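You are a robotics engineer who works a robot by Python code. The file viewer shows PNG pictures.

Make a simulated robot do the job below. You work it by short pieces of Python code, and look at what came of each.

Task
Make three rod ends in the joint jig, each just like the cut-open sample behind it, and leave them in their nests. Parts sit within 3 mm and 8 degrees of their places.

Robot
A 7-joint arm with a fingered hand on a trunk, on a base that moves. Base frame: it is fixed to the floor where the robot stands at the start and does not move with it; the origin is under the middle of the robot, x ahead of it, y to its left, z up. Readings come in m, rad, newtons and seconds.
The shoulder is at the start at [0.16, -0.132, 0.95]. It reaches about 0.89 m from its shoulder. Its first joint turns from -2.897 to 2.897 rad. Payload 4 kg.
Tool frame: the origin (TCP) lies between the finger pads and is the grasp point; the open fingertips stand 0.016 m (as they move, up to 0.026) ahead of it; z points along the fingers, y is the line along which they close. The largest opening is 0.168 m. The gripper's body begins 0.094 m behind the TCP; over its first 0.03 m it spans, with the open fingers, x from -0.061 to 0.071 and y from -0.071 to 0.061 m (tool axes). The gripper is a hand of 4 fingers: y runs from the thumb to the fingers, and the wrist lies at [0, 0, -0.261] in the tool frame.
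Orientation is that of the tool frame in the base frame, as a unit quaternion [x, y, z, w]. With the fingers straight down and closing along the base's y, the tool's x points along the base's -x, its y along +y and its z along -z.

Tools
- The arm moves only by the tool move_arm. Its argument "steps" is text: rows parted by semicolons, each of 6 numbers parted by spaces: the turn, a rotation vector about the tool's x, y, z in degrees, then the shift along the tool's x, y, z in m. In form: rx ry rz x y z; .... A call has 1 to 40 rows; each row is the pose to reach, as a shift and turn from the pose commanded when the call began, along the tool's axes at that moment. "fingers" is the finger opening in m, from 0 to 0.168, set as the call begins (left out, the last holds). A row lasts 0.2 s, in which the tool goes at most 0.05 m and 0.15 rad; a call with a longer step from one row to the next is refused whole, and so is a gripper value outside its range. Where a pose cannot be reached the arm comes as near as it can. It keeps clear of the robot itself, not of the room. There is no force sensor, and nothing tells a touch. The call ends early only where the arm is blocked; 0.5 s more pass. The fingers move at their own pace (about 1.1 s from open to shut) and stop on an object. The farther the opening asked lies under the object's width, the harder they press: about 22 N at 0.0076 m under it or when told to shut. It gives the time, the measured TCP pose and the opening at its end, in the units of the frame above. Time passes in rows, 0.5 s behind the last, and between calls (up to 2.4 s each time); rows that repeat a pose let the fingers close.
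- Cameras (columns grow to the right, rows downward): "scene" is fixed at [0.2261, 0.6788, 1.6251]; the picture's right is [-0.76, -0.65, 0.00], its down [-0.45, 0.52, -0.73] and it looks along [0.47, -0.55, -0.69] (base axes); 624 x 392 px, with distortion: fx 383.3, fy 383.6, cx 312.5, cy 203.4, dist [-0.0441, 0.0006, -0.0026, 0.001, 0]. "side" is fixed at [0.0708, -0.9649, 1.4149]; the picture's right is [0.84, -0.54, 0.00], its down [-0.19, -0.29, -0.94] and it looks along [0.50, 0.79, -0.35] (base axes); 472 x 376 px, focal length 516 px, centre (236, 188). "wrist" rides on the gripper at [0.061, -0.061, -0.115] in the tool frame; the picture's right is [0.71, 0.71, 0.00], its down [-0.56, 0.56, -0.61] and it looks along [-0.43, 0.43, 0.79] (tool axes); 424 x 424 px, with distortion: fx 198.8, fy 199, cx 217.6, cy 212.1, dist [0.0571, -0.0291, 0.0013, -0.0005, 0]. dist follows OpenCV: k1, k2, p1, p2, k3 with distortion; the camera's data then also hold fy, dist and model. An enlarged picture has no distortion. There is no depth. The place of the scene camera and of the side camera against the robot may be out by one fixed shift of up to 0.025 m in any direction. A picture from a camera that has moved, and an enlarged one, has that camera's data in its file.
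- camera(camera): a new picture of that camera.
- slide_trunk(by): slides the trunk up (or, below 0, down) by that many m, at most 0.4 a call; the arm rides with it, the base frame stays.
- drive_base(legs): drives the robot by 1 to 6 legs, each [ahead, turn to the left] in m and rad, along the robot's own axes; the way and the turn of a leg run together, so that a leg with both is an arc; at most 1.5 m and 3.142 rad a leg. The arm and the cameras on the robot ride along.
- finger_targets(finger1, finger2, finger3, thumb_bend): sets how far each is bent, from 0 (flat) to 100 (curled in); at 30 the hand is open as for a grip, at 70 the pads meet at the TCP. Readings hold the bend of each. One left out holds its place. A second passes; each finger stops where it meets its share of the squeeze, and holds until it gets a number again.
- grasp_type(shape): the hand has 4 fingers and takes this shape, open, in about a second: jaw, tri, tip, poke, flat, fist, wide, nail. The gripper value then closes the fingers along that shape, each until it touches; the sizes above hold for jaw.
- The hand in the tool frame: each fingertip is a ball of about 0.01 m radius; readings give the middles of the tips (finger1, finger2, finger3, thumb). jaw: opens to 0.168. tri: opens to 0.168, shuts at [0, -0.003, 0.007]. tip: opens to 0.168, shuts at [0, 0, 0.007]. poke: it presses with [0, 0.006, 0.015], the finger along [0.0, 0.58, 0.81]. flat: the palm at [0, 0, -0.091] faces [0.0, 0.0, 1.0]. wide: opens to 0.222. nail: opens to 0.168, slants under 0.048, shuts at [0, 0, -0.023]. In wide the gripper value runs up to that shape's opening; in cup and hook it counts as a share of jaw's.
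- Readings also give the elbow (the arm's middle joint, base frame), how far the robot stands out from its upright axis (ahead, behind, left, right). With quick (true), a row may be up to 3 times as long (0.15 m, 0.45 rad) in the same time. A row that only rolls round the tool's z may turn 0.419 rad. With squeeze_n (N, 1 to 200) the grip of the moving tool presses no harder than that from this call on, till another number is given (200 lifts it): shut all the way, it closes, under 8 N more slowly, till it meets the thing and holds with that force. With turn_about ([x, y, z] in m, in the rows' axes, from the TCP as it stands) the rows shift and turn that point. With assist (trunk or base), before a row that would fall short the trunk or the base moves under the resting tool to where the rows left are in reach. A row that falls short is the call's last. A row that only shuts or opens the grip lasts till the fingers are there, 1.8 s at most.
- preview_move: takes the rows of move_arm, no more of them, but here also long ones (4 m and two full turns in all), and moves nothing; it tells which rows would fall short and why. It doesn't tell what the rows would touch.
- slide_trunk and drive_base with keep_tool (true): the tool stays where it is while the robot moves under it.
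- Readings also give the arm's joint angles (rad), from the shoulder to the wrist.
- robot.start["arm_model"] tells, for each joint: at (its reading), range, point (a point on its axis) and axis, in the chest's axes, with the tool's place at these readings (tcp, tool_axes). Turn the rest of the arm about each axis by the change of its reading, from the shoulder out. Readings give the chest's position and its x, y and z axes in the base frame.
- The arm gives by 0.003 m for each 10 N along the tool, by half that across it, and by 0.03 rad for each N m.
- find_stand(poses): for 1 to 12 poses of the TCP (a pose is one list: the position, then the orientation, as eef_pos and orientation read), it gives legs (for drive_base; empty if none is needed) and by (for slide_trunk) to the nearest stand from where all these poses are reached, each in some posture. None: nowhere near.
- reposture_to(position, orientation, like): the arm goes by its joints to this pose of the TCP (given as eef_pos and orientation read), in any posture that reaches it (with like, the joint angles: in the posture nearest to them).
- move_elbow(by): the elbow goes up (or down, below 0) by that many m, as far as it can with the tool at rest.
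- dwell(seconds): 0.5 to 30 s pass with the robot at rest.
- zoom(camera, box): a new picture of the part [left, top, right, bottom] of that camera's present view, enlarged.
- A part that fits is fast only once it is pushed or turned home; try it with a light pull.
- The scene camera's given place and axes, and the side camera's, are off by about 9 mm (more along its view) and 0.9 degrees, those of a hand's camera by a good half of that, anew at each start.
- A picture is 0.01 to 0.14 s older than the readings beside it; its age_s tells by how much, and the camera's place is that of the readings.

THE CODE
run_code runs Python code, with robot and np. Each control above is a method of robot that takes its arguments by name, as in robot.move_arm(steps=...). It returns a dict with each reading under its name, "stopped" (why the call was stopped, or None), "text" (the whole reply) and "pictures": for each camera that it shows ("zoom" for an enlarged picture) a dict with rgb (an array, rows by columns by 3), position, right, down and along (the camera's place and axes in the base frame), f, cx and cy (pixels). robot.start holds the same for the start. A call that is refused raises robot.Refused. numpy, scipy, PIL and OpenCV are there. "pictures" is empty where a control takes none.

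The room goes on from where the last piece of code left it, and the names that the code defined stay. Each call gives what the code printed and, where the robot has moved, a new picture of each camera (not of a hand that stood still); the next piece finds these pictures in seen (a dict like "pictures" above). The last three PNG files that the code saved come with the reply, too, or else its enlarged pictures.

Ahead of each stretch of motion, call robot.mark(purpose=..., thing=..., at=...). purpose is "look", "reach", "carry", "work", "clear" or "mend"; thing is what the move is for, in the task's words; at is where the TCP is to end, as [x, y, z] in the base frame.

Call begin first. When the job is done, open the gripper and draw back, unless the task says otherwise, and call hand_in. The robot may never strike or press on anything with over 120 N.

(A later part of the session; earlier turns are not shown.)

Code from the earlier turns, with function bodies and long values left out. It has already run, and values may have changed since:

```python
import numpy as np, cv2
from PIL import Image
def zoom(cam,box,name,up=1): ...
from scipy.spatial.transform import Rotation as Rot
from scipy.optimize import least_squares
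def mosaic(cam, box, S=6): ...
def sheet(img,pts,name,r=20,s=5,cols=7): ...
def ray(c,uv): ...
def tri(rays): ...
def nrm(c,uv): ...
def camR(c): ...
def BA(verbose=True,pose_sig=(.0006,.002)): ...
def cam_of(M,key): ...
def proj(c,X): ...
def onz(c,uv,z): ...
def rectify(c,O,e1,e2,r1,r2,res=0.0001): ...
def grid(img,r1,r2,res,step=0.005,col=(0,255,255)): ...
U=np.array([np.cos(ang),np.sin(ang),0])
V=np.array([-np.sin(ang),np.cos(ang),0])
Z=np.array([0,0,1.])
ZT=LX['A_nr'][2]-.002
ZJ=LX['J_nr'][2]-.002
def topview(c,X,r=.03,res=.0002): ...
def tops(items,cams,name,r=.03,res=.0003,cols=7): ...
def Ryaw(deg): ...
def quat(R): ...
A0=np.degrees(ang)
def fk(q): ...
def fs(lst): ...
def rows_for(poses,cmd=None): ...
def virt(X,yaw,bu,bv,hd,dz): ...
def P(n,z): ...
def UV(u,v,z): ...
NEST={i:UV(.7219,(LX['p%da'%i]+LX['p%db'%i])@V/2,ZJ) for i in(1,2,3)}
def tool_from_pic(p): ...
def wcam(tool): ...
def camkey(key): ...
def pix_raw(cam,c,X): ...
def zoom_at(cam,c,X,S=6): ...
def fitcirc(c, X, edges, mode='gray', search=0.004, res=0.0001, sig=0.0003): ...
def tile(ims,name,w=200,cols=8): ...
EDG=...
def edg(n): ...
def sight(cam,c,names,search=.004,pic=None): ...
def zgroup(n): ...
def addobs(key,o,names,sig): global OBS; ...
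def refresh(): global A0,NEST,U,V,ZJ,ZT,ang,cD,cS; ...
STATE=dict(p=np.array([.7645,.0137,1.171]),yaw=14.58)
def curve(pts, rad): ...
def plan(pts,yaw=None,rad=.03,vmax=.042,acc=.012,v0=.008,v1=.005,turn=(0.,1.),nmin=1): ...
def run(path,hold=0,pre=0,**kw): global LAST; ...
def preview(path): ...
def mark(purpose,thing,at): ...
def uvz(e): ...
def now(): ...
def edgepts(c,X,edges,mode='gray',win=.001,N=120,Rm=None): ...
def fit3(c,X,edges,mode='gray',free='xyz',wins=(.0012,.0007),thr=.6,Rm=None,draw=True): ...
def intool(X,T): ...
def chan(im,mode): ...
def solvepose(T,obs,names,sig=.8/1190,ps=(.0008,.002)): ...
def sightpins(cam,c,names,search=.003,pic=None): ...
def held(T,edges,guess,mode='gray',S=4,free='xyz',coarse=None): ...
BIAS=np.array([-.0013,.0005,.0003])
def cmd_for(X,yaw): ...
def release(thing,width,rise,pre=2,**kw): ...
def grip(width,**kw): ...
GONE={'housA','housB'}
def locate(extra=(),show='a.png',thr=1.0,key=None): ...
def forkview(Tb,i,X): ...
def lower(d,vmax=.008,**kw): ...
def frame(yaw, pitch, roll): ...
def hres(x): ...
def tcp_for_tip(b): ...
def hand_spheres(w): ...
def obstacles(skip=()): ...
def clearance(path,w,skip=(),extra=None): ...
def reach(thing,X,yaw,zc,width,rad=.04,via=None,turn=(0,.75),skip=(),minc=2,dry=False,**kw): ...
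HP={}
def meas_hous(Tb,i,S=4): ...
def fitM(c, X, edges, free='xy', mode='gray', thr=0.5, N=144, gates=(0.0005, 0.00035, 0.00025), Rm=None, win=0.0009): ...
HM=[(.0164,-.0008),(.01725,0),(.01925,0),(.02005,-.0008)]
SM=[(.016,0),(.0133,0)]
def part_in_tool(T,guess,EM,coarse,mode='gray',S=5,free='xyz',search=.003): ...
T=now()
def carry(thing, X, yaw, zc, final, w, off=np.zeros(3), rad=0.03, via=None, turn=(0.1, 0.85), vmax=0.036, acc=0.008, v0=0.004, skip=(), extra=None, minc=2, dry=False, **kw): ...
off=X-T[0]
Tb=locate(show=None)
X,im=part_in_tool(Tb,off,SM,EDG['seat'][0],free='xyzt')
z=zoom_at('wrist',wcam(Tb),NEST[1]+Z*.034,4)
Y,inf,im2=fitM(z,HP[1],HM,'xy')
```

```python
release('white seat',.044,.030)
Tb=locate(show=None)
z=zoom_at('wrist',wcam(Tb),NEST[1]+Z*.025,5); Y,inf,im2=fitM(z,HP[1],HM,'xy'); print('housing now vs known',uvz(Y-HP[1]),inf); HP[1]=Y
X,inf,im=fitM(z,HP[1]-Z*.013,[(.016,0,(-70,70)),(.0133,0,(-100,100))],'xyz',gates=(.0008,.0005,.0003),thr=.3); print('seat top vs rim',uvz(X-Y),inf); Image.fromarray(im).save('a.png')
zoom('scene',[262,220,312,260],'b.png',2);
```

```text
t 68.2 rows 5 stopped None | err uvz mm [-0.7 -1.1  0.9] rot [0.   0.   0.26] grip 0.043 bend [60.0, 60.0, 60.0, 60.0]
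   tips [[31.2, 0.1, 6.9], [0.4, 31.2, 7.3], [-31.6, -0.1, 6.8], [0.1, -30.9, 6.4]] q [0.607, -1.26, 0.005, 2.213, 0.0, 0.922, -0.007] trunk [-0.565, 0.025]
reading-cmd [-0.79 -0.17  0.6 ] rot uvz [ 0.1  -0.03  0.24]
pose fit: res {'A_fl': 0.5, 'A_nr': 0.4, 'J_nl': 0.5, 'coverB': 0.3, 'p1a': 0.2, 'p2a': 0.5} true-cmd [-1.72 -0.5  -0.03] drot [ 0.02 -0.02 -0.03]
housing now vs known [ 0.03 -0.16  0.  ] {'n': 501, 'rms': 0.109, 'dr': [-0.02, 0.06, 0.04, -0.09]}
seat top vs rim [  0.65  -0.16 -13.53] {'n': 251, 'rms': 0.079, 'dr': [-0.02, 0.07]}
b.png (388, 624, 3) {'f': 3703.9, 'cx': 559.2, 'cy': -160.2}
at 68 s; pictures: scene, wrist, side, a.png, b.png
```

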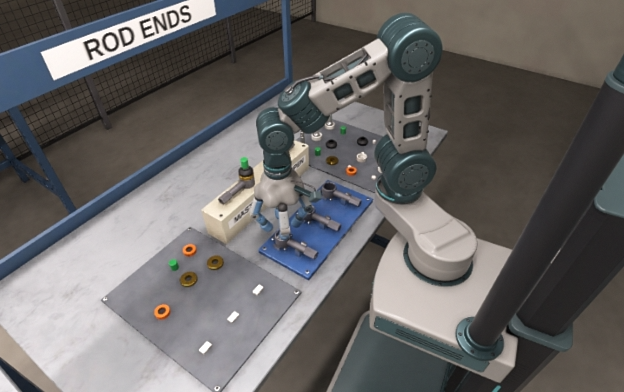

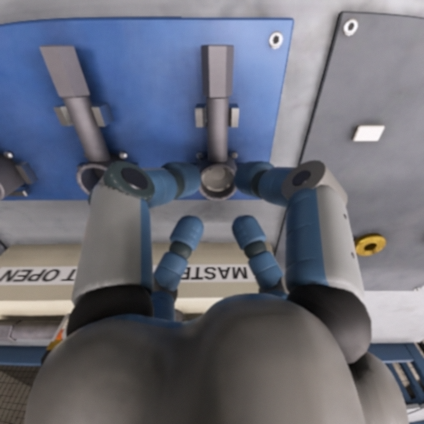

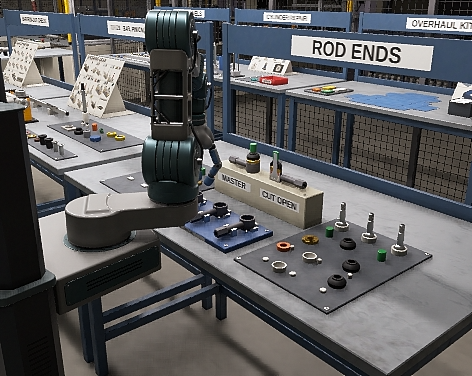

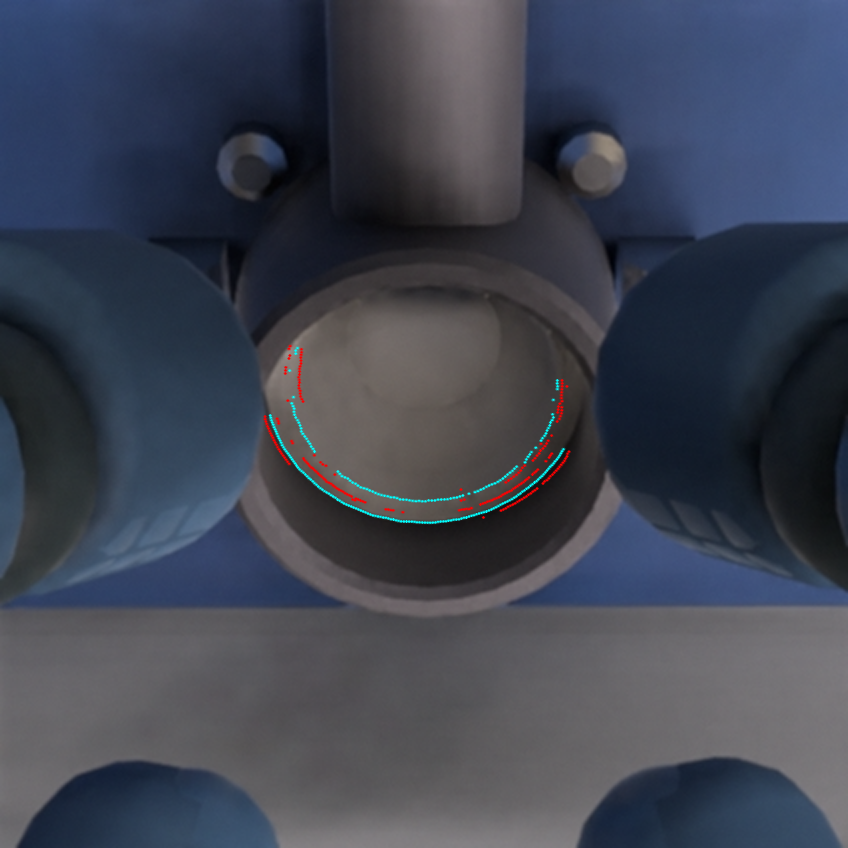

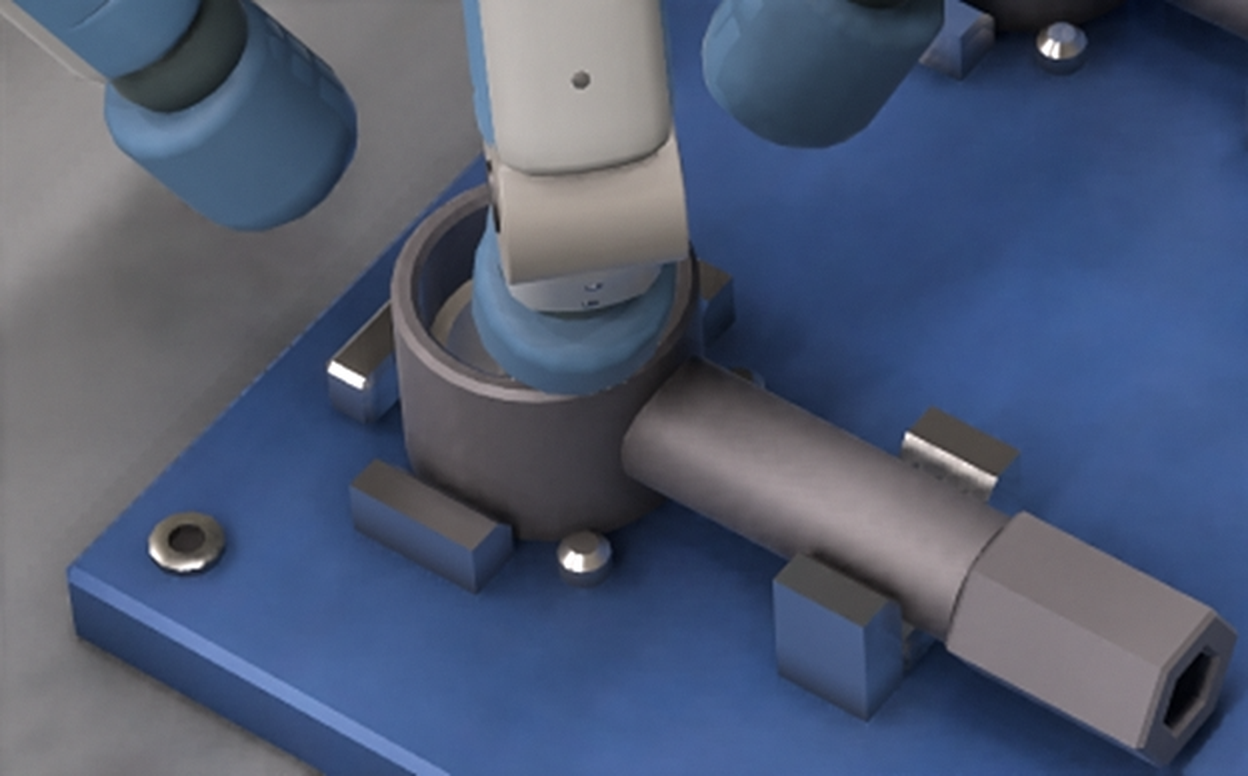

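```python
GC=Ryaw(A0-45).T@(U*.0003+V*.0004); BIAS=np.array([-.0013,.0003,.0002])
def fixed_hous(i,cam='scene'):
    z=zoom_at(cam,camkey(cam),NEST[i]+Z*.03,6); X0=fitcirc(z,NEST[i]+Z*.03,EDG['hous'][0],search=.002)[0]
    X,inf,im=fitM(z,X0,HM,'xy'); print(cam,'housing',i,uvz(X-NEST[i]),inf); return X
reach('white seat',P('seatB',ZT+.0172),A0-23,ZT+.086,.044,skip=['seatB'])
T=now(); X,im=part_in_tool(T,-Z*.0045,SM,EDG['seat'][0]); Image.fromarray(im).save('a.png')
for i in(1,2,3): fixed_hous(i); fixed_hous(i,'side')
```

```text
clearance [('t2', 6.7), ('t1', 12.9), ('seatC', 18.6)] 15 every row is in reach
t 71.4 rows 15 stopped None | err uvz mm [-0.7 -0.6  2.2] rot [0.13 0.1  0.19] grip 0.0435 bend [60.0, 60.0, 60.0, 60.0]
   tips [[31.2, 0.1, 6.9], [0.4, 31.2, 7.3], [-31.6, -0.1, 6.8], [0.1, -30.9, 6.4]] q [1.386, -0.817, 0.323, 2.061, -0.003, 0.759, -1.611] trunk [-0.565, 0.025]
reading-cmd [-0.68 -1.32  2.51] rot uvz [ 0.12 -0.08  0.17]
in tool [-0.72  1.03 -5.42] {'n': 278, 'rms': 0.056, 'dr': [-0.01, 0.02]}
scene housing 1 [-1.    1.78 30.  ] {'n': 402, 'rms': 0.123, 'dr': [-0.05, -0.06, -0.01, -0.0]}
side housing 1 [ 0.15  0.35 30.  ] {'n': 443, 'rms': 0.129, 'dr': [-0.06, 0.02, -0.06, -0.01]}
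scene housing 2 [ 0.6   0.28 30.  ] {'n': 652, 'rms': 0.107, 'dr': [0.04, 0.03, -0.04, -0.07]}
side housing 2 [ 0.44  0.4  30.  ] {'n': 417, 'rms': 0.133, 'dr': [-0.03, 0.0, -0.1, -0.0]}
scene housing 3 [ 0.45 -0.05 30.  ] {'n': 616, 'rms': 0.112, 'dr': [0.05, 0.02, -0.02, -0.06]}
side housing 3 [ 0.53 -0.16 30.  ] {'n': 494, 'rms': 0.133, 'dr': [-0.06, 0.04, -0.12, -0.02]}
at 71 s; pictures: scene, wrist, side, a.png
```

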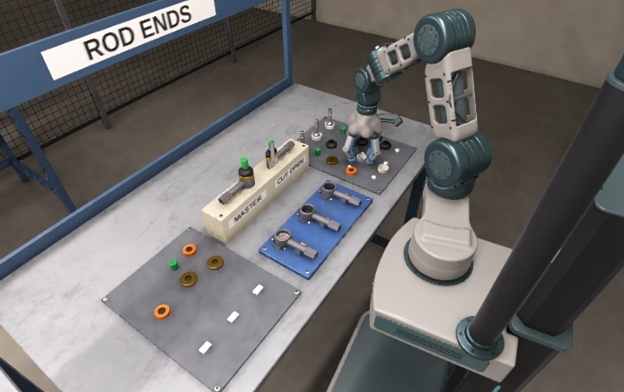

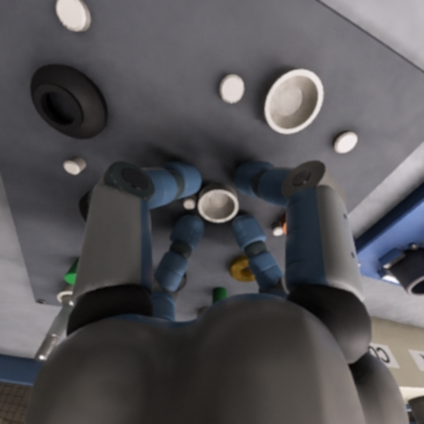

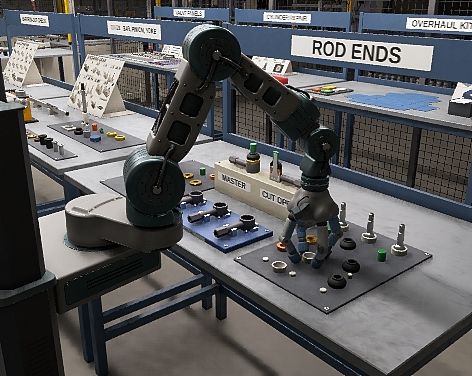

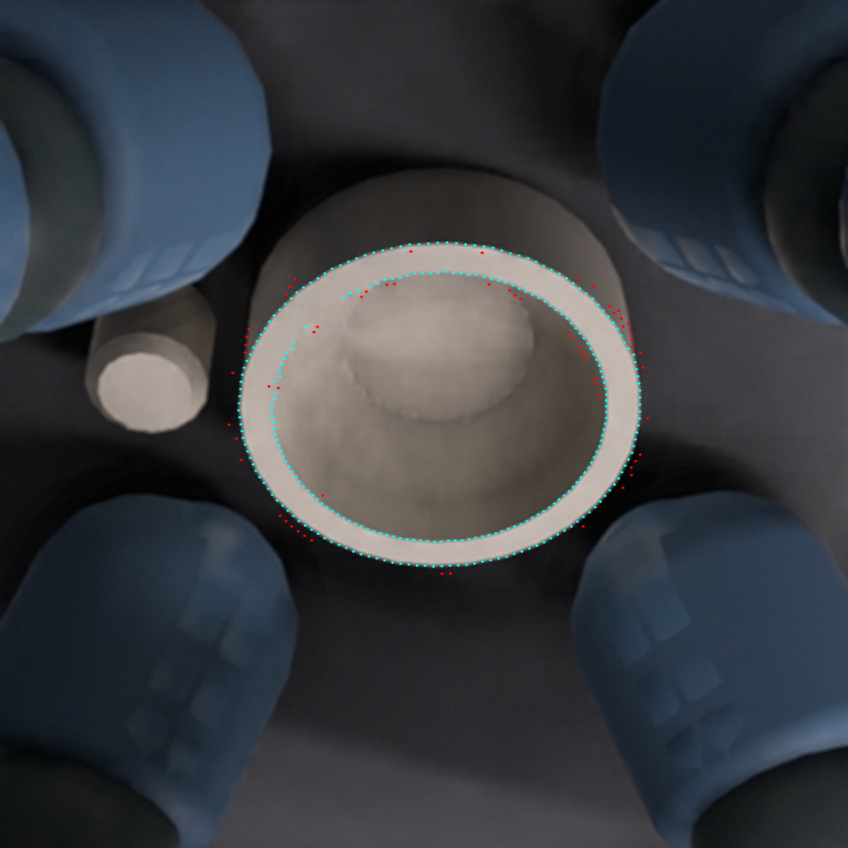

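```python
HP[2]=NEST[2]+U*.00052+V*.00034+Z*.03; HP[3]=NEST[3]+U*.0005-V*.0001+Z*.03
def close(width,d=np.zeros(3),n=8,hold=2): return run([(STATE['p']+d,STATE['yaw'])],hold=hold,fingers=width,squeeze_n=n)
def Rz(deg): return Rot.from_euler('z',deg,degrees=True).as_matrix()
close(.022,-Z*.0011-U*.0005+V*.0005)
T=now(); X,im=part_in_tool(T,-Z*.0038,SM,EDG['seat'][0],free='xyzt'); Image.fromarray(im).save('c.png')
off=Rz(A0-45-STATE['yaw'])@(X-T[0]); assert -.0052<off[2]<-.002
GONE.add('seatB')
carry('white seat',np.r_[HP[2][:2],ZJ+.030+.011+.013-off[2]],A0-45,ZJ+.080,NEST[2]+Z*.044,.030,off)
def align(i,EM,coarse,guess,mode='gray',key=None,free='xyz',show='b.png'):
    Tb=locate(key=key); X,im=part_in_tool(Tb,guess,EM,coarse,mode,free=free)
    z=zoom_at('wrist',wcam(Tb),(X+HP[i])/2,4); Y,inf,im2=fitM(z,HP[i],HM,'xy'); print('housing now vs known',uvz(Y-HP[i]),inf)
    print('part vs known housing',uvz(X-HP[i])); Image.fromarray(np.hstack([im,im2])).save(show); return Tb,X
Tb,X=align(2,SM,EDG['seat'][0],off,key='s15')
```

```text
t 72.5 rows 3 stopped None | err uvz mm [-1.7 -0.8  2.4] rot [0.02 0.11 0.08] grip 0.032 bend [64.0, 64.0, 64.0, 63.0]
   tips [[22.8, 0.4, 4.5], [-0.5, 23.6, 4.9], [-21.9, -0.3, 5.2], [-0.4, -22.5, 6.0]] q [1.386, -0.82, 0.323, 2.068, 0.0, 0.752, -1.609] trunk [-0.565, 0.025]
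reading-cmd [-1.48 -0.4   1.59] rot uvz [-0.04  0.02  0.07]
in tool [-0.21  0.38 -4.03] {'n': 230, 'rms': 0.082, 'dr': [-0.0, 0.01], 'tilt uv deg': [-0.4, 0.0]}
clearance [('t2', 3.2), ('nest2', 11.2), ('t1', 15.9)] 15 every row is in reach
t 75.8 rows 15 stopped None | err uvz mm [-1.9 -0.9 -0.9] rot [-0.25 -0.03  0.  ] grip 0.0318 bend [64.0, 64.0, 64.0, 63.0]
   tips [[22.8, 0.4, 4.5], [-0.3, 22.1, 4.9], [-21.9, -0.3, 5.2], [-0.4, -22.5, 6.0]] q [0.805, -1.169, -0.079, 2.374, 0.003, 0.85, -0.293] trunk [-0.565, 0.025]
reading-cmd [-0.7  -1.76 -0.04] rot uvz [-0.18 -0.03 -0.05]
pose fit: res {'J_fl': 0.3, 'S_l': 0.4, 'ringA': 0.3, 'coverA': 0.7, 'p1b': 1.3, 'p2a': 1.0, 'p3a': 0.3} true-cmd [-1.75 -0.4   0.61] drot [0.03 0.06 0.08]
in tool [-0.37  0.37 -3.62] {'n': 225, 'rms': 0.094, 'dr': [-0.02, 0.02]}
housing now vs known [-0.17 -0.13  0.  ] {'n': 160, 'rms': 0.126, 'dr': [-0.05, 0.16, -0.08, 0.03]}
part vs known housing [-0.76 -0.77 24.82]
at 76 s; pictures: scene, wrist, side, c.png, a.png, b.png
```

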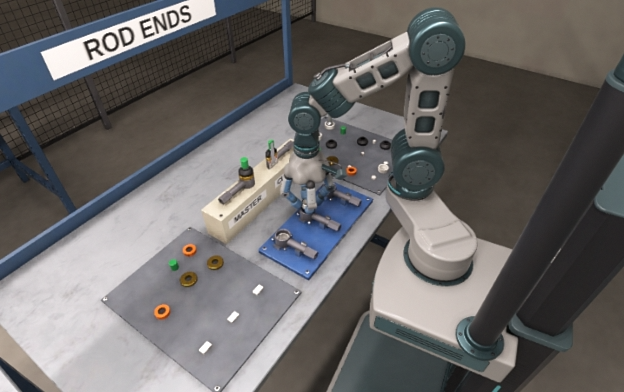

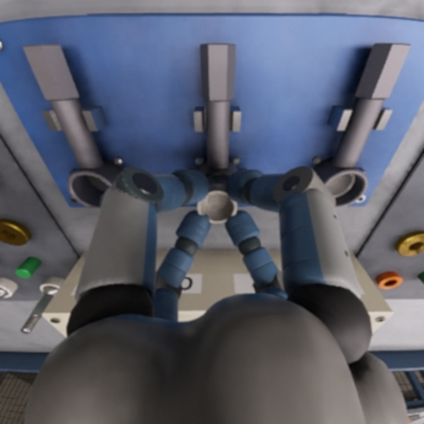

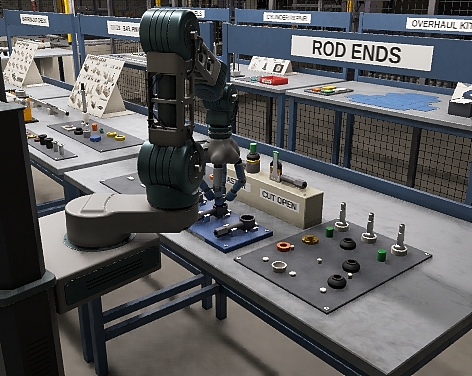

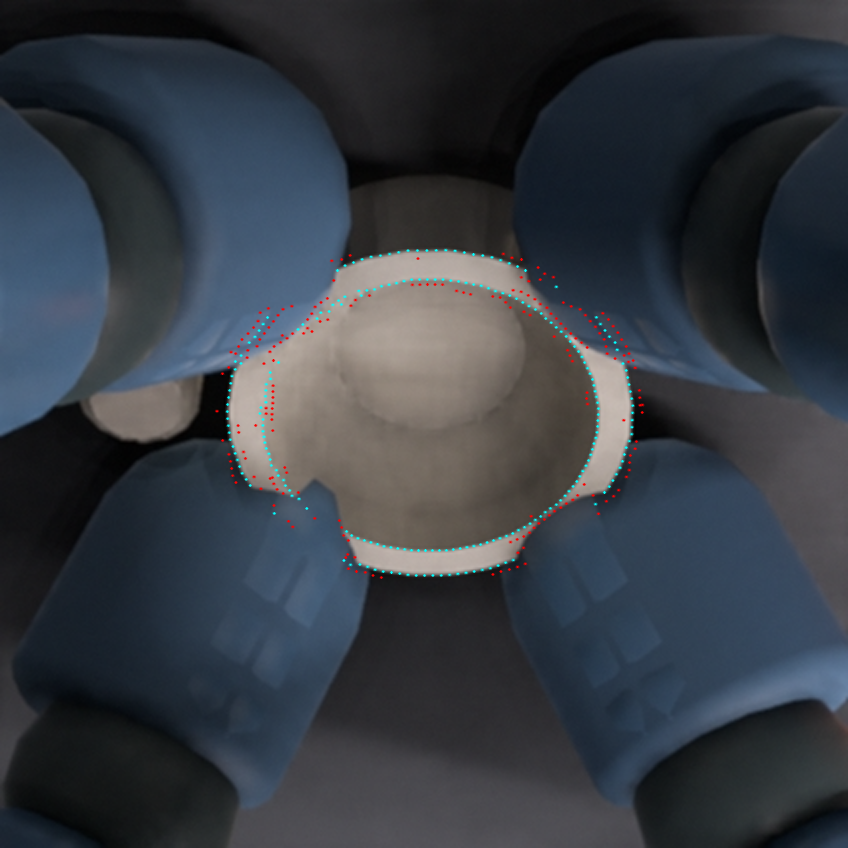

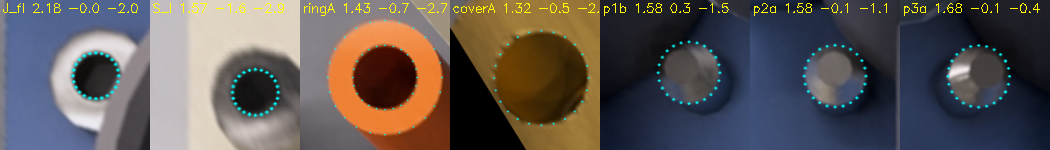

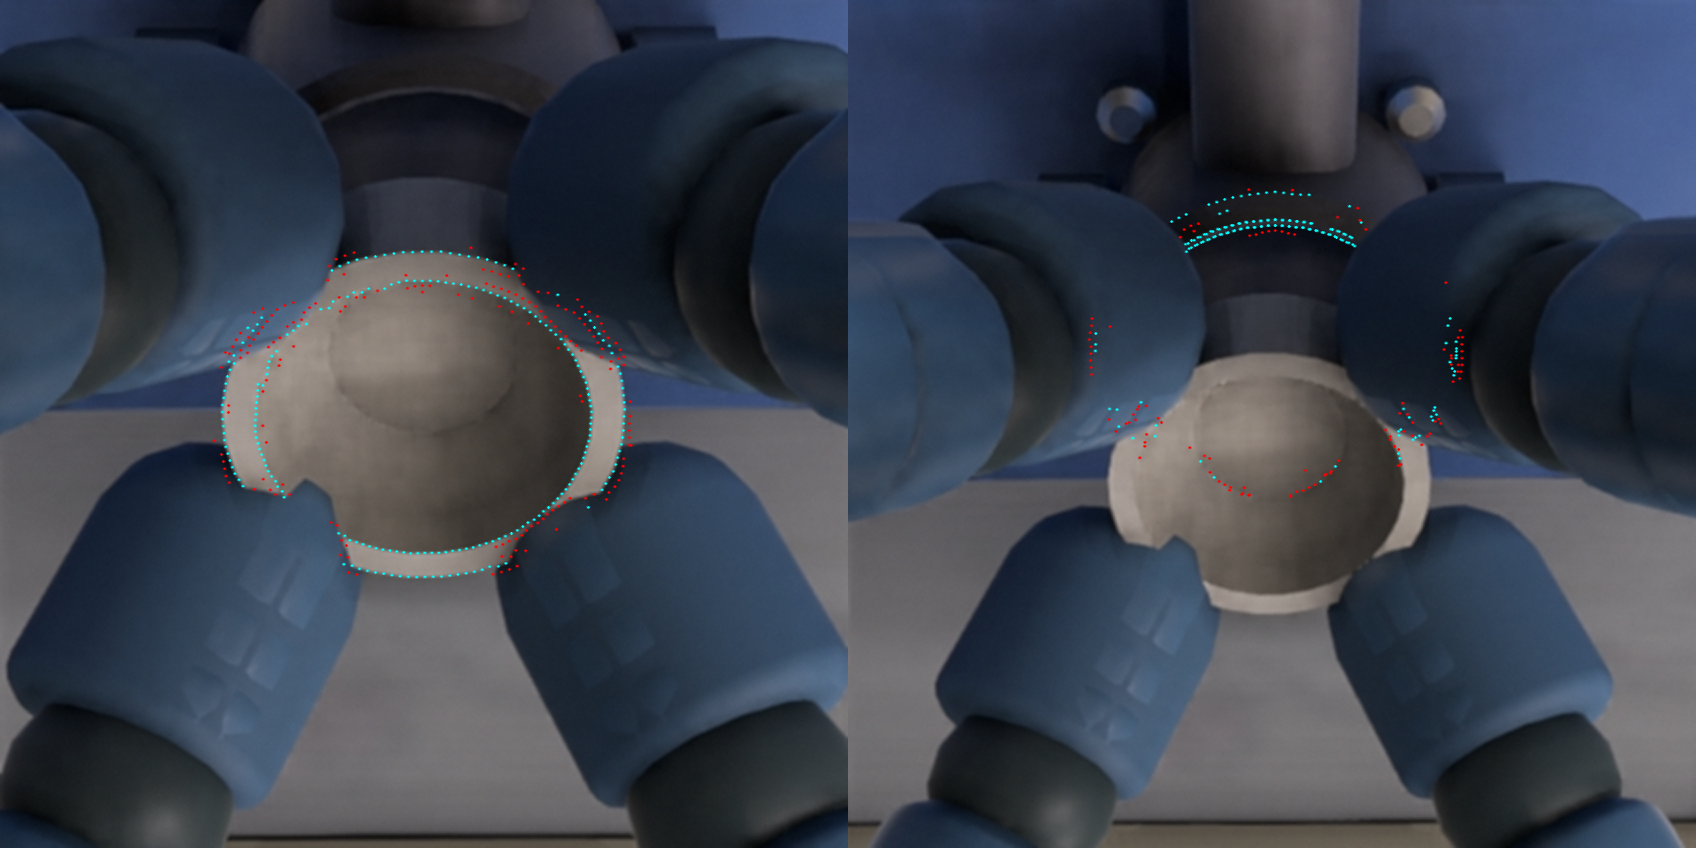

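```python
def settle(d,dz,vmax=.006):
    # sideways correction first, blended into the way down
    p=STATE['p']; h=np.r_[d[:2],0]
    n=max(3,int(np.ceil(abs(dz)/vmax))+1); path=[]
    for j in range(1,n+1):
        f=j/n; g=1-(1-f)**1.5
        path.append((p+h*min(1,g*2.2)+Z*dz*g,STATE['yaw']))
    return run(path)
e=X-HP[2]
settle(-e,-(e[2]-.0093))
Tb,X=align(2,SM,EDG['seat'][0],off,free='xyzt')
```

```text
t 77.0 rows 4 stopped None | err uvz mm [-2.3 -0.1  1.9] rot [-0.15 -0.07  0.  ] grip 0.0308 bend [64.0, 64.0, 64.0, 63.0]
   tips [[22.8, 0.4, 4.5], [-0.3, 22.1, 4.9], [-22.6, -0.3, 6.3], [-0.4, -22.5, 6.0]] q [0.798, -1.166, -0.042, 2.393, 0.002, 0.792, -0.291] trunk [-0.565, 0.025]
reading-cmd [-0.81  0.36  2.83] rot uvz [-0.04  0.01 -0.01]
pose fit: res {'S_l': 0.3, 'ringA': 0.3, 'p1b': 1.1, 'p2a': 0.8, 'p3a': 0.1} true-cmd [-2.09 -0.16  2.08] drot [ 0.01 -0.01  0.01]
in tool [-0.12  0.23 -3.88] {'n': 216, 'rms': 0.073, 'dr': [-0.03, 0.03], 'tilt uv deg': [-0.4, -1.8]}
housing now vs known [-0.11 -0.24  0.  ] {'n': 211, 'rms': 0.117, 'dr': [-0.0, 0.03, -0.0, 0.0]}
part vs known housing [-0.09  0.1  10.51]
at 77 s; pictures: scene, wrist, side, a.png, b.png
```

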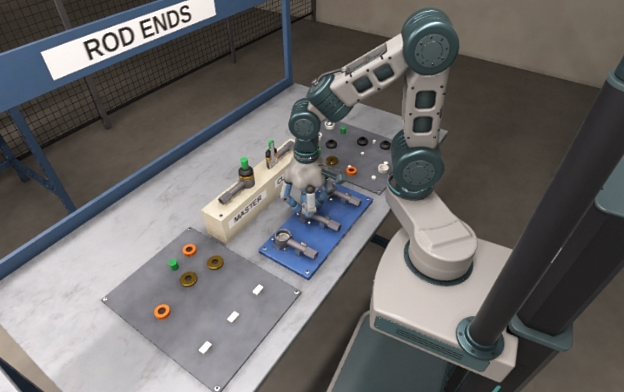

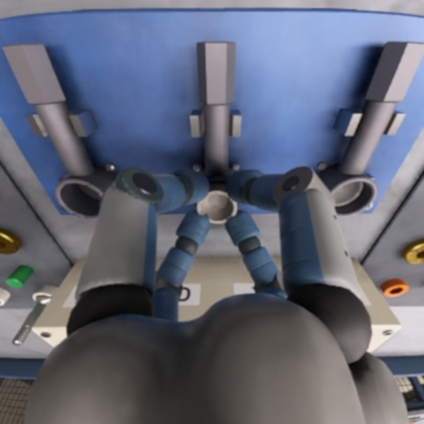

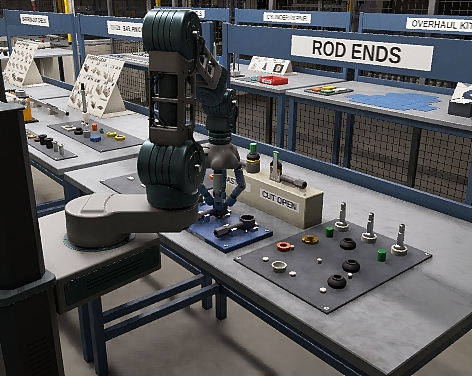

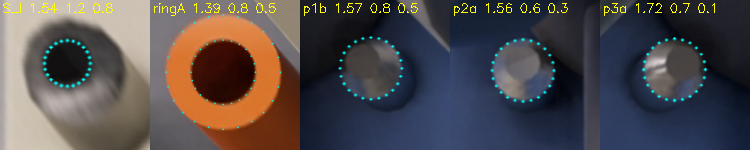

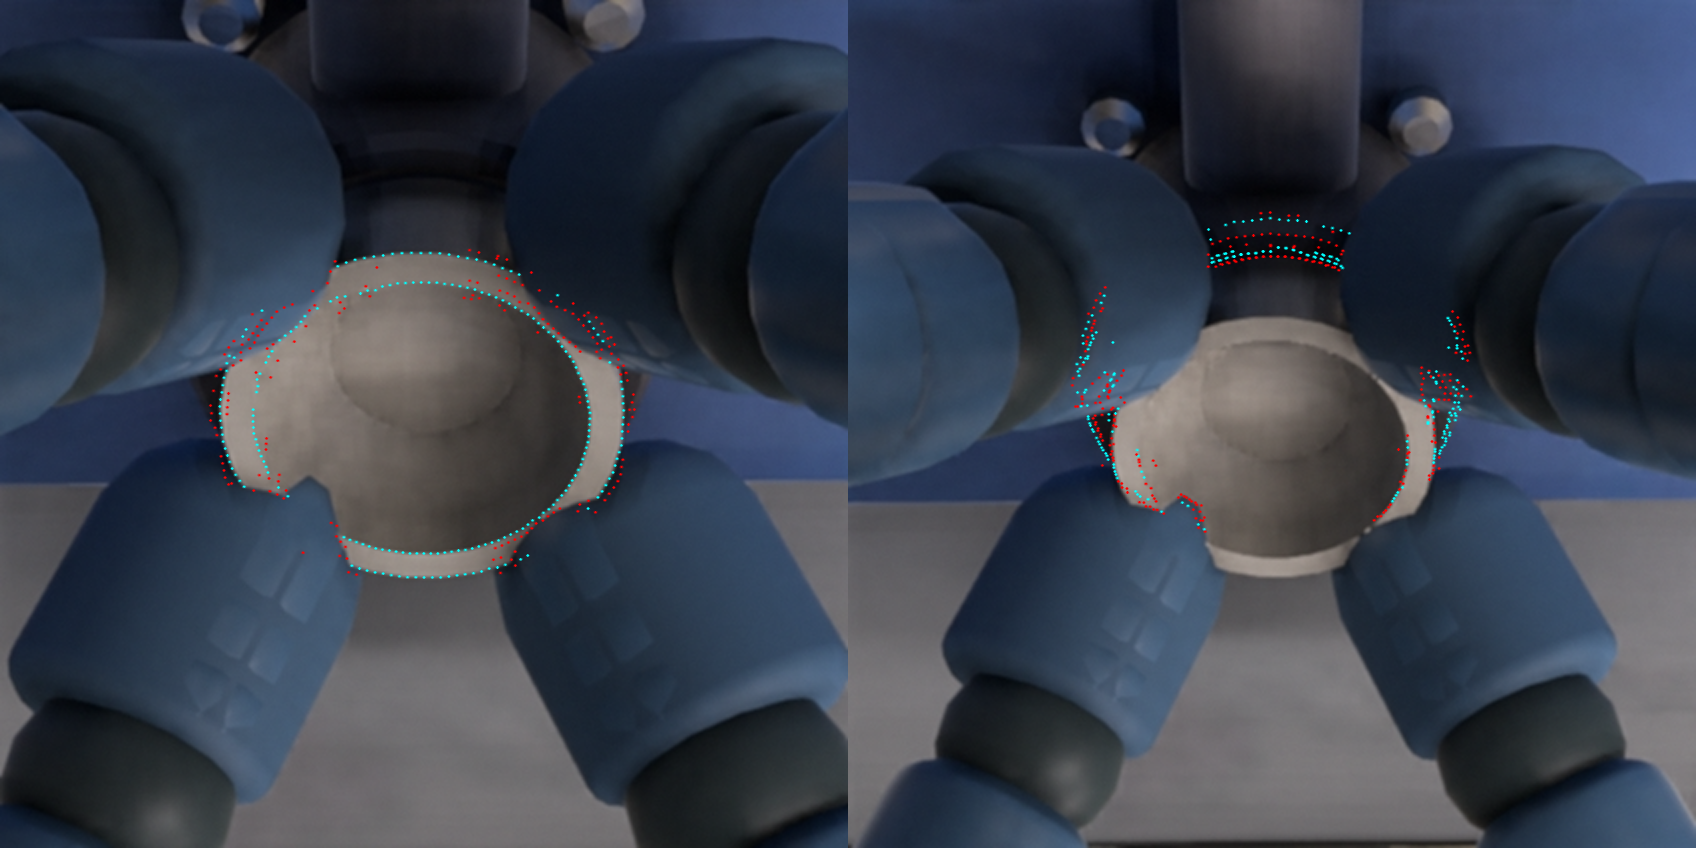

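```python
def check_seat(i):
    Tb=locate(show=None)
    z=zoom_at('wrist',wcam(Tb),NEST[i]+Z*.025,5); Y,inf,im2=fitM(z,HP[i],HM,'xy'); print('housing now vs known',uvz(Y-HP[i]),inf); HP[i]=Y
    X,inf,im=fitM(z,HP[i]-Z*.013,[(.016,0,(-70,70)),(.0133,0,(-100,100))],'xyz',gates=(.0008,.0005,.0003),thr=.3); print('seat top vs rim',uvz(X-Y),inf); Image.fromarray(im).save('a.png')
release('white seat',.044,.032); check_seat(2)
```

```text
t 79.0 rows 5 stopped None | err uvz mm [-1.1  1.4 -1.5] rot [-0.11  0.04  0.  ] grip 0.0448 bend [59.0, 60.0, 59.0, 59.0]
   tips [[31.9, 0.0, 7.1], [-0.7, 32.0, 5.5], [-31.7, -0.2, 6.7], [0.0, -32.2, 7.4]] q [0.864, -1.251, -0.077, 2.307, 0.003, 0.913, -0.272] trunk [-0.565, 0.025]
reading-cmd [-1.14  0.63 -1.12] rot uvz [-0.17 -0.09 -0.03]
pose fit: res {'J_fl': 0.2, 'J_nr': 0.8, 'S_l': 0.2, 'ringA': 0.4, 'coverA': 0.5, 'p1b': 0.9, 'p2a': 0.2, 'p3a': 1.4} true-cmd [-1.71  1.26 -0.4 ] drot [0.11 0.02 0.05]
housing now vs known [-0.03 -0.02  0.  ] {'n': 422, 'rms': 0.107, 'dr': [0.01, 0.0, -0.04, -0.08]}
seat top vs rim [-7.71  0.58 -0.93] {'n': 107, 'rms': 0.168, 'dr': [-0.03, 0.02]}
at 79 s; pictures: scene, wrist, side, a.png
```

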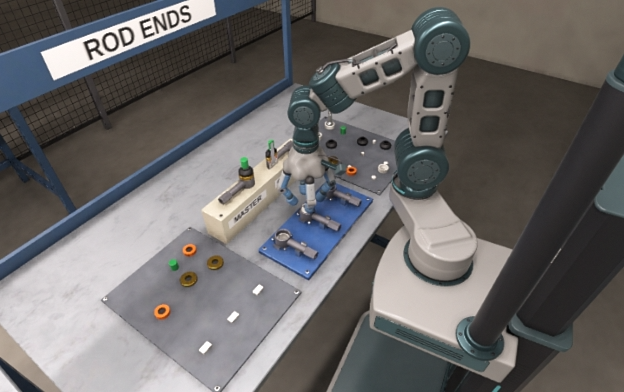

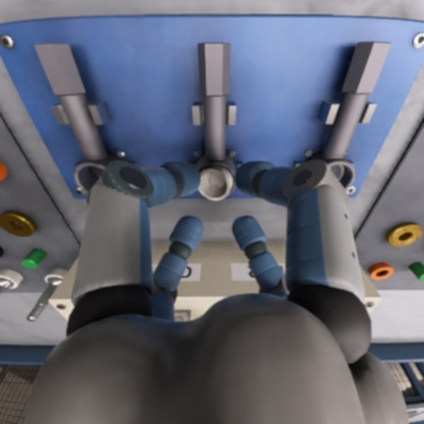

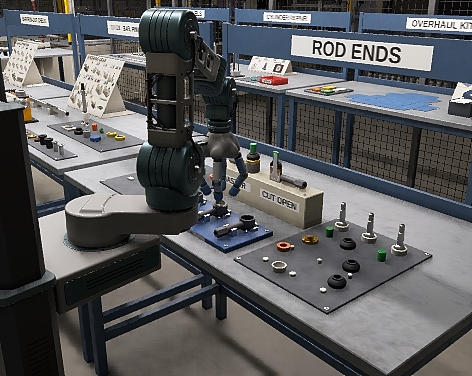

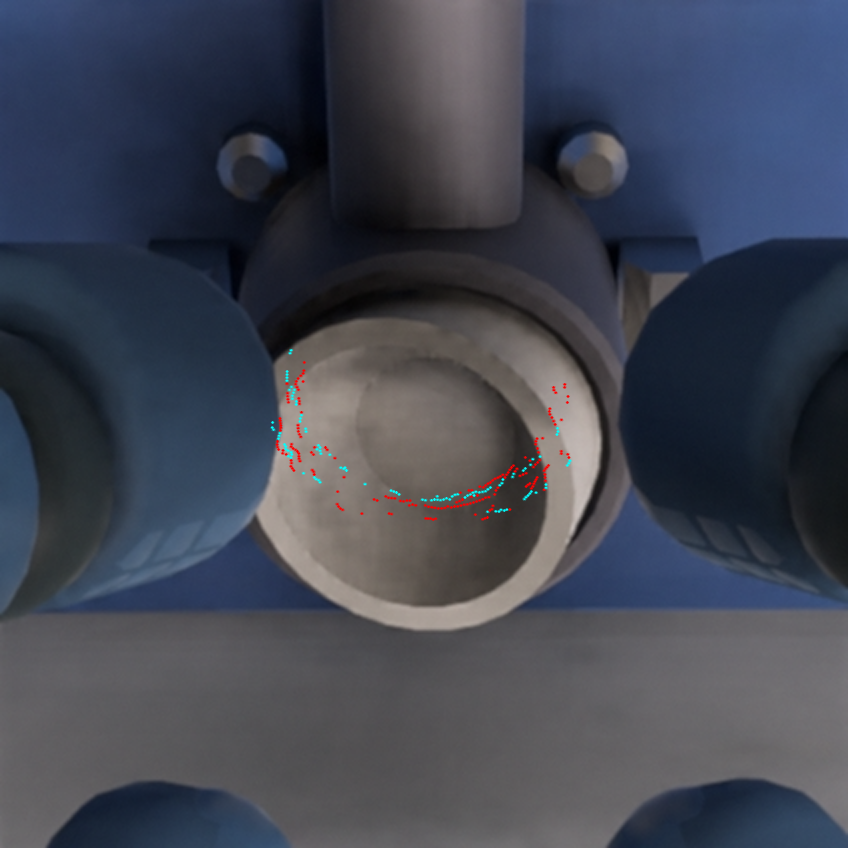

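```python
Tb=locate(show=None); cw=wcam(Tb)
zw=zoom_at('wrist',cw,NEST[2]+Z*.033,5); zs=zoom_at('scene',camkey('scene'),NEST[2]+Z*.033,12); zd=zoom_at('side',camkey('side'),NEST[2]+Z*.033,12)
Image.fromarray(zs['rgb']).resize((1248,776),Image.LANCZOS).save('b.png'); Image.fromarray(zd['rgb']).resize((944,752),Image.LANCZOS).save('c.png')
def fit_tilted(z,X0,EM,pts):
    # pts: hand-picked pixels on the first circle
    D=np.array([ray(z,p)[1] for p in pts])
    def res(x):
        C=X0+x[:3]*1e-3; nz=Rot.from_rotvec([x[3],x[4],0]).as_matrix()[:,2]
        Q=z['position']+D*(((C-z['position'])@nz)/(D@nz))[:,None]; return (np.linalg.norm(Q-C,axis=1)-EM[0][0])*1e3
    sols=[]
    for a in(-.4,0,.4):
        for b in(-.4,0,.4):
            s=least_squares(res,[0,0,0,a,b]); sols.append((round(s.cost,3),abs(s.x[3])+abs(s.x[4]),s.x))
    x=sorted(sols,key=lambda t:t[:2])[0][2]; return X0+x[:3]*1e-3,Rot.from_rotvec([x[3],x[4],0]).as_matrix()
pts=np.array([(390,317),(480,338),(545,400),(574,490),(555,565),(500,616),(430,631),(340,608),(270,540),(275,355),(320,329)])/2
X0,Rm=fit_tilted(zw,HP[2]+Z*.006,SM,pts)
X,inf,im=fitM(zw,X0,SM,'xyzt',Rm=Rm,thr=.3); print(uvz(X-HP[2]),inf); Image.fromarray(im).save('a.png')
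```

```text
reading-cmd [-1.14  0.63 -1.12] rot uvz [-0.17 -0.09 -0.03]
pose fit: res {'J_fl': 0.2, 'J_nr': 0.7, 'S_l': 0.2, 'ringA': 0.4, 'coverA': 0.5, 'p1b': 0.9, 'p2a': 0.2, 'p3a': 1.4} true-cmd [-1.71  1.26 -0.4 ] drot [0.11 0.02 0.05]
[ 0.9  -2.02 11.06] {'n': 105, 'rms': 0.129, 'dr': [0.0, -0.02], 'tilt uv deg': [-7.2, -16.7]}
at 79 s; pictures: b.png, c.png, a.png
```

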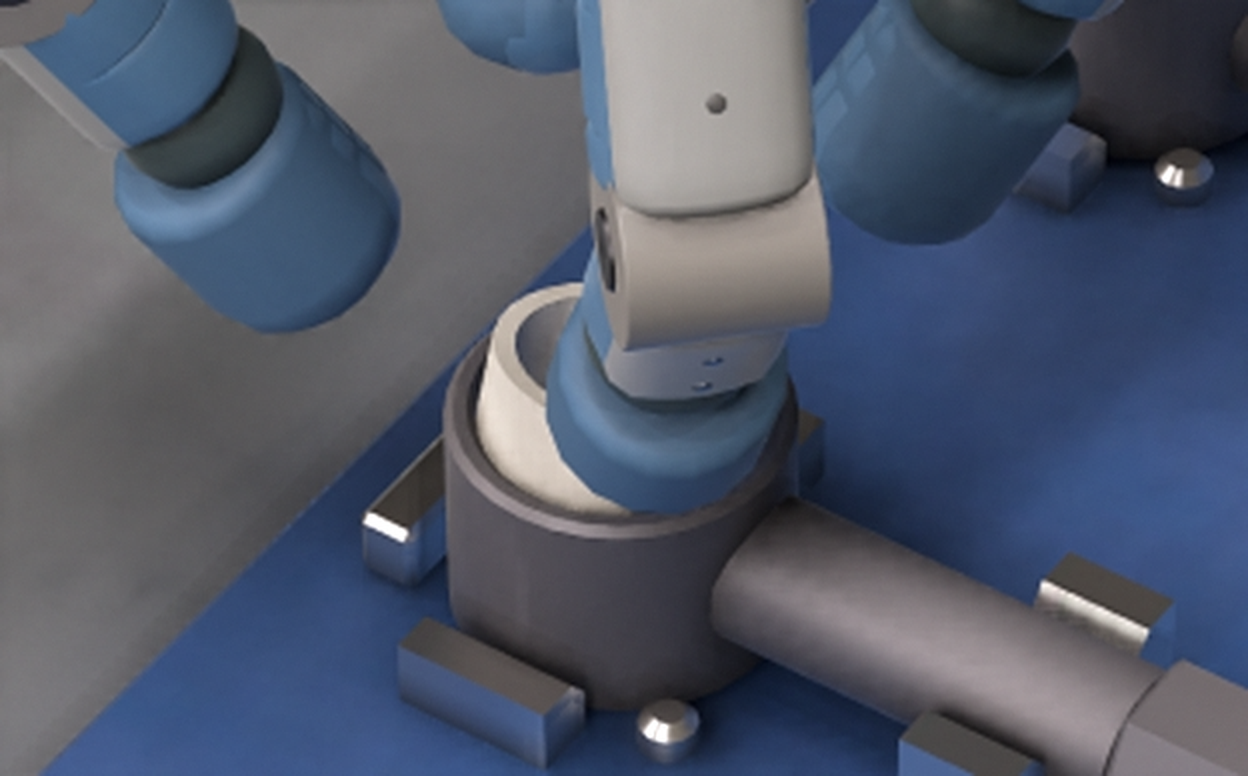

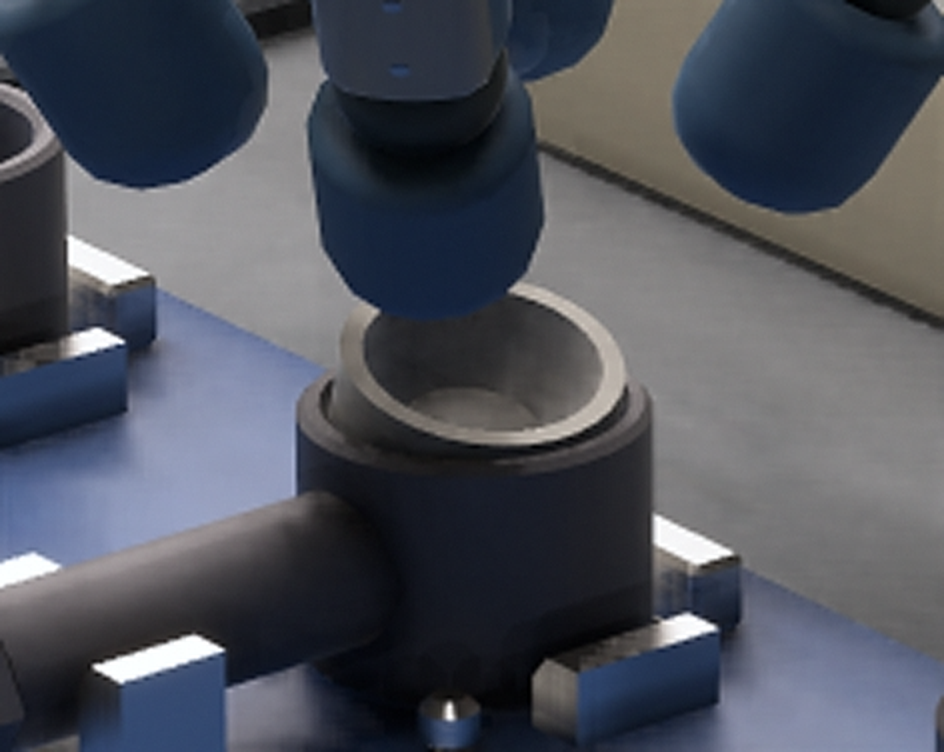

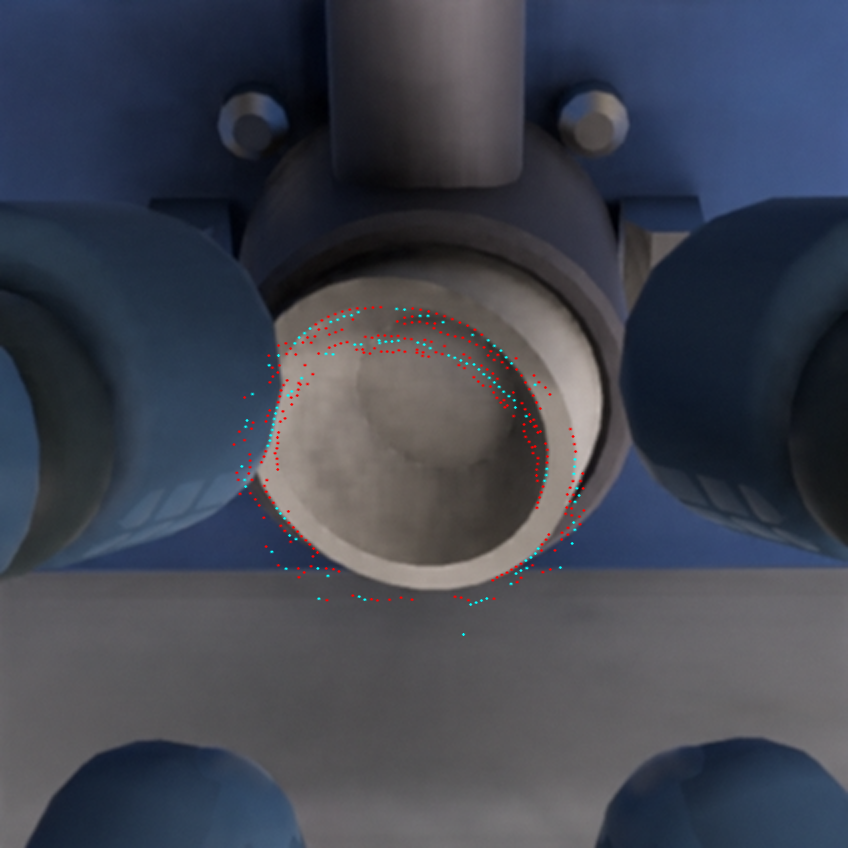

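```python
X0,Rm=fit_tilted(zw,HP[2]+Z*.006,SM,pts-np.array([0,20.5]))
X,inf,im=fitM(zw,X0,SM,'xyzt',Rm=Rm,thr=.3); print(uvz(X-HP[2]),inf)
d=HP[2]+U*.0003-V*.0003-Tb[0]; dz=(HP[2][2]+.0185)-Tb[0][2]; print(uvz(d),dz)
p=STATE['p']; h=np.r_[d[:2],0]
path=[(p+h*min(1,f*3)+Z*dz*f,STATE['yaw']) for f in(.1,.25,.42,.56,.68,.8,.9,1)]
mark('mend','white seat',path[-1][0])
run(path,fingers=.007)
zoom('wrist',[175,160,260,245],'a.png',2)
zd=zoom_at('side',camkey('side'),NEST[2]+Z*.033,10); Image.fromarray(zd['rgb']).resize((944,752),Image.LANCZOS).save('c.png')
T=now()
```

```text
[-0.9  -2.05  6.81] {'n': 254, 'rms': 0.081, 'dr': [-0.04, 0.06], 'tilt uv deg': [-2.3, -15.7]}
[ -0.14  -1.61 -43.91] -0.025409751004730752
t 80.9 rows 8 stopped None | err uvz mm [-1.1  1.2 -0.1] rot [-0.07  0.15  0.  ] grip 0.008 bend [68.0, 68.0, 69.0, 68.0]
   tips [[13.1, 0.1, 6.4], [-0.4, 14.3, 7.7], [-13.1, -0.2, 6.1], [0.4, -14.2, 6.4]] q [0.862, -1.243, -0.019, 2.349, 0.002, 0.813, -0.279] trunk [-0.565, 0.025]
a.png (424, 424, 3) {'f': 994.1, 'cx': 212.3, 'cy': 259.6}
reading-cmd [-0.82  0.87 -0.23] rot uvz [-0.17 -0.08  0.08]
at 81 s; pictures: scene, wrist, side, a.png, c.png
```

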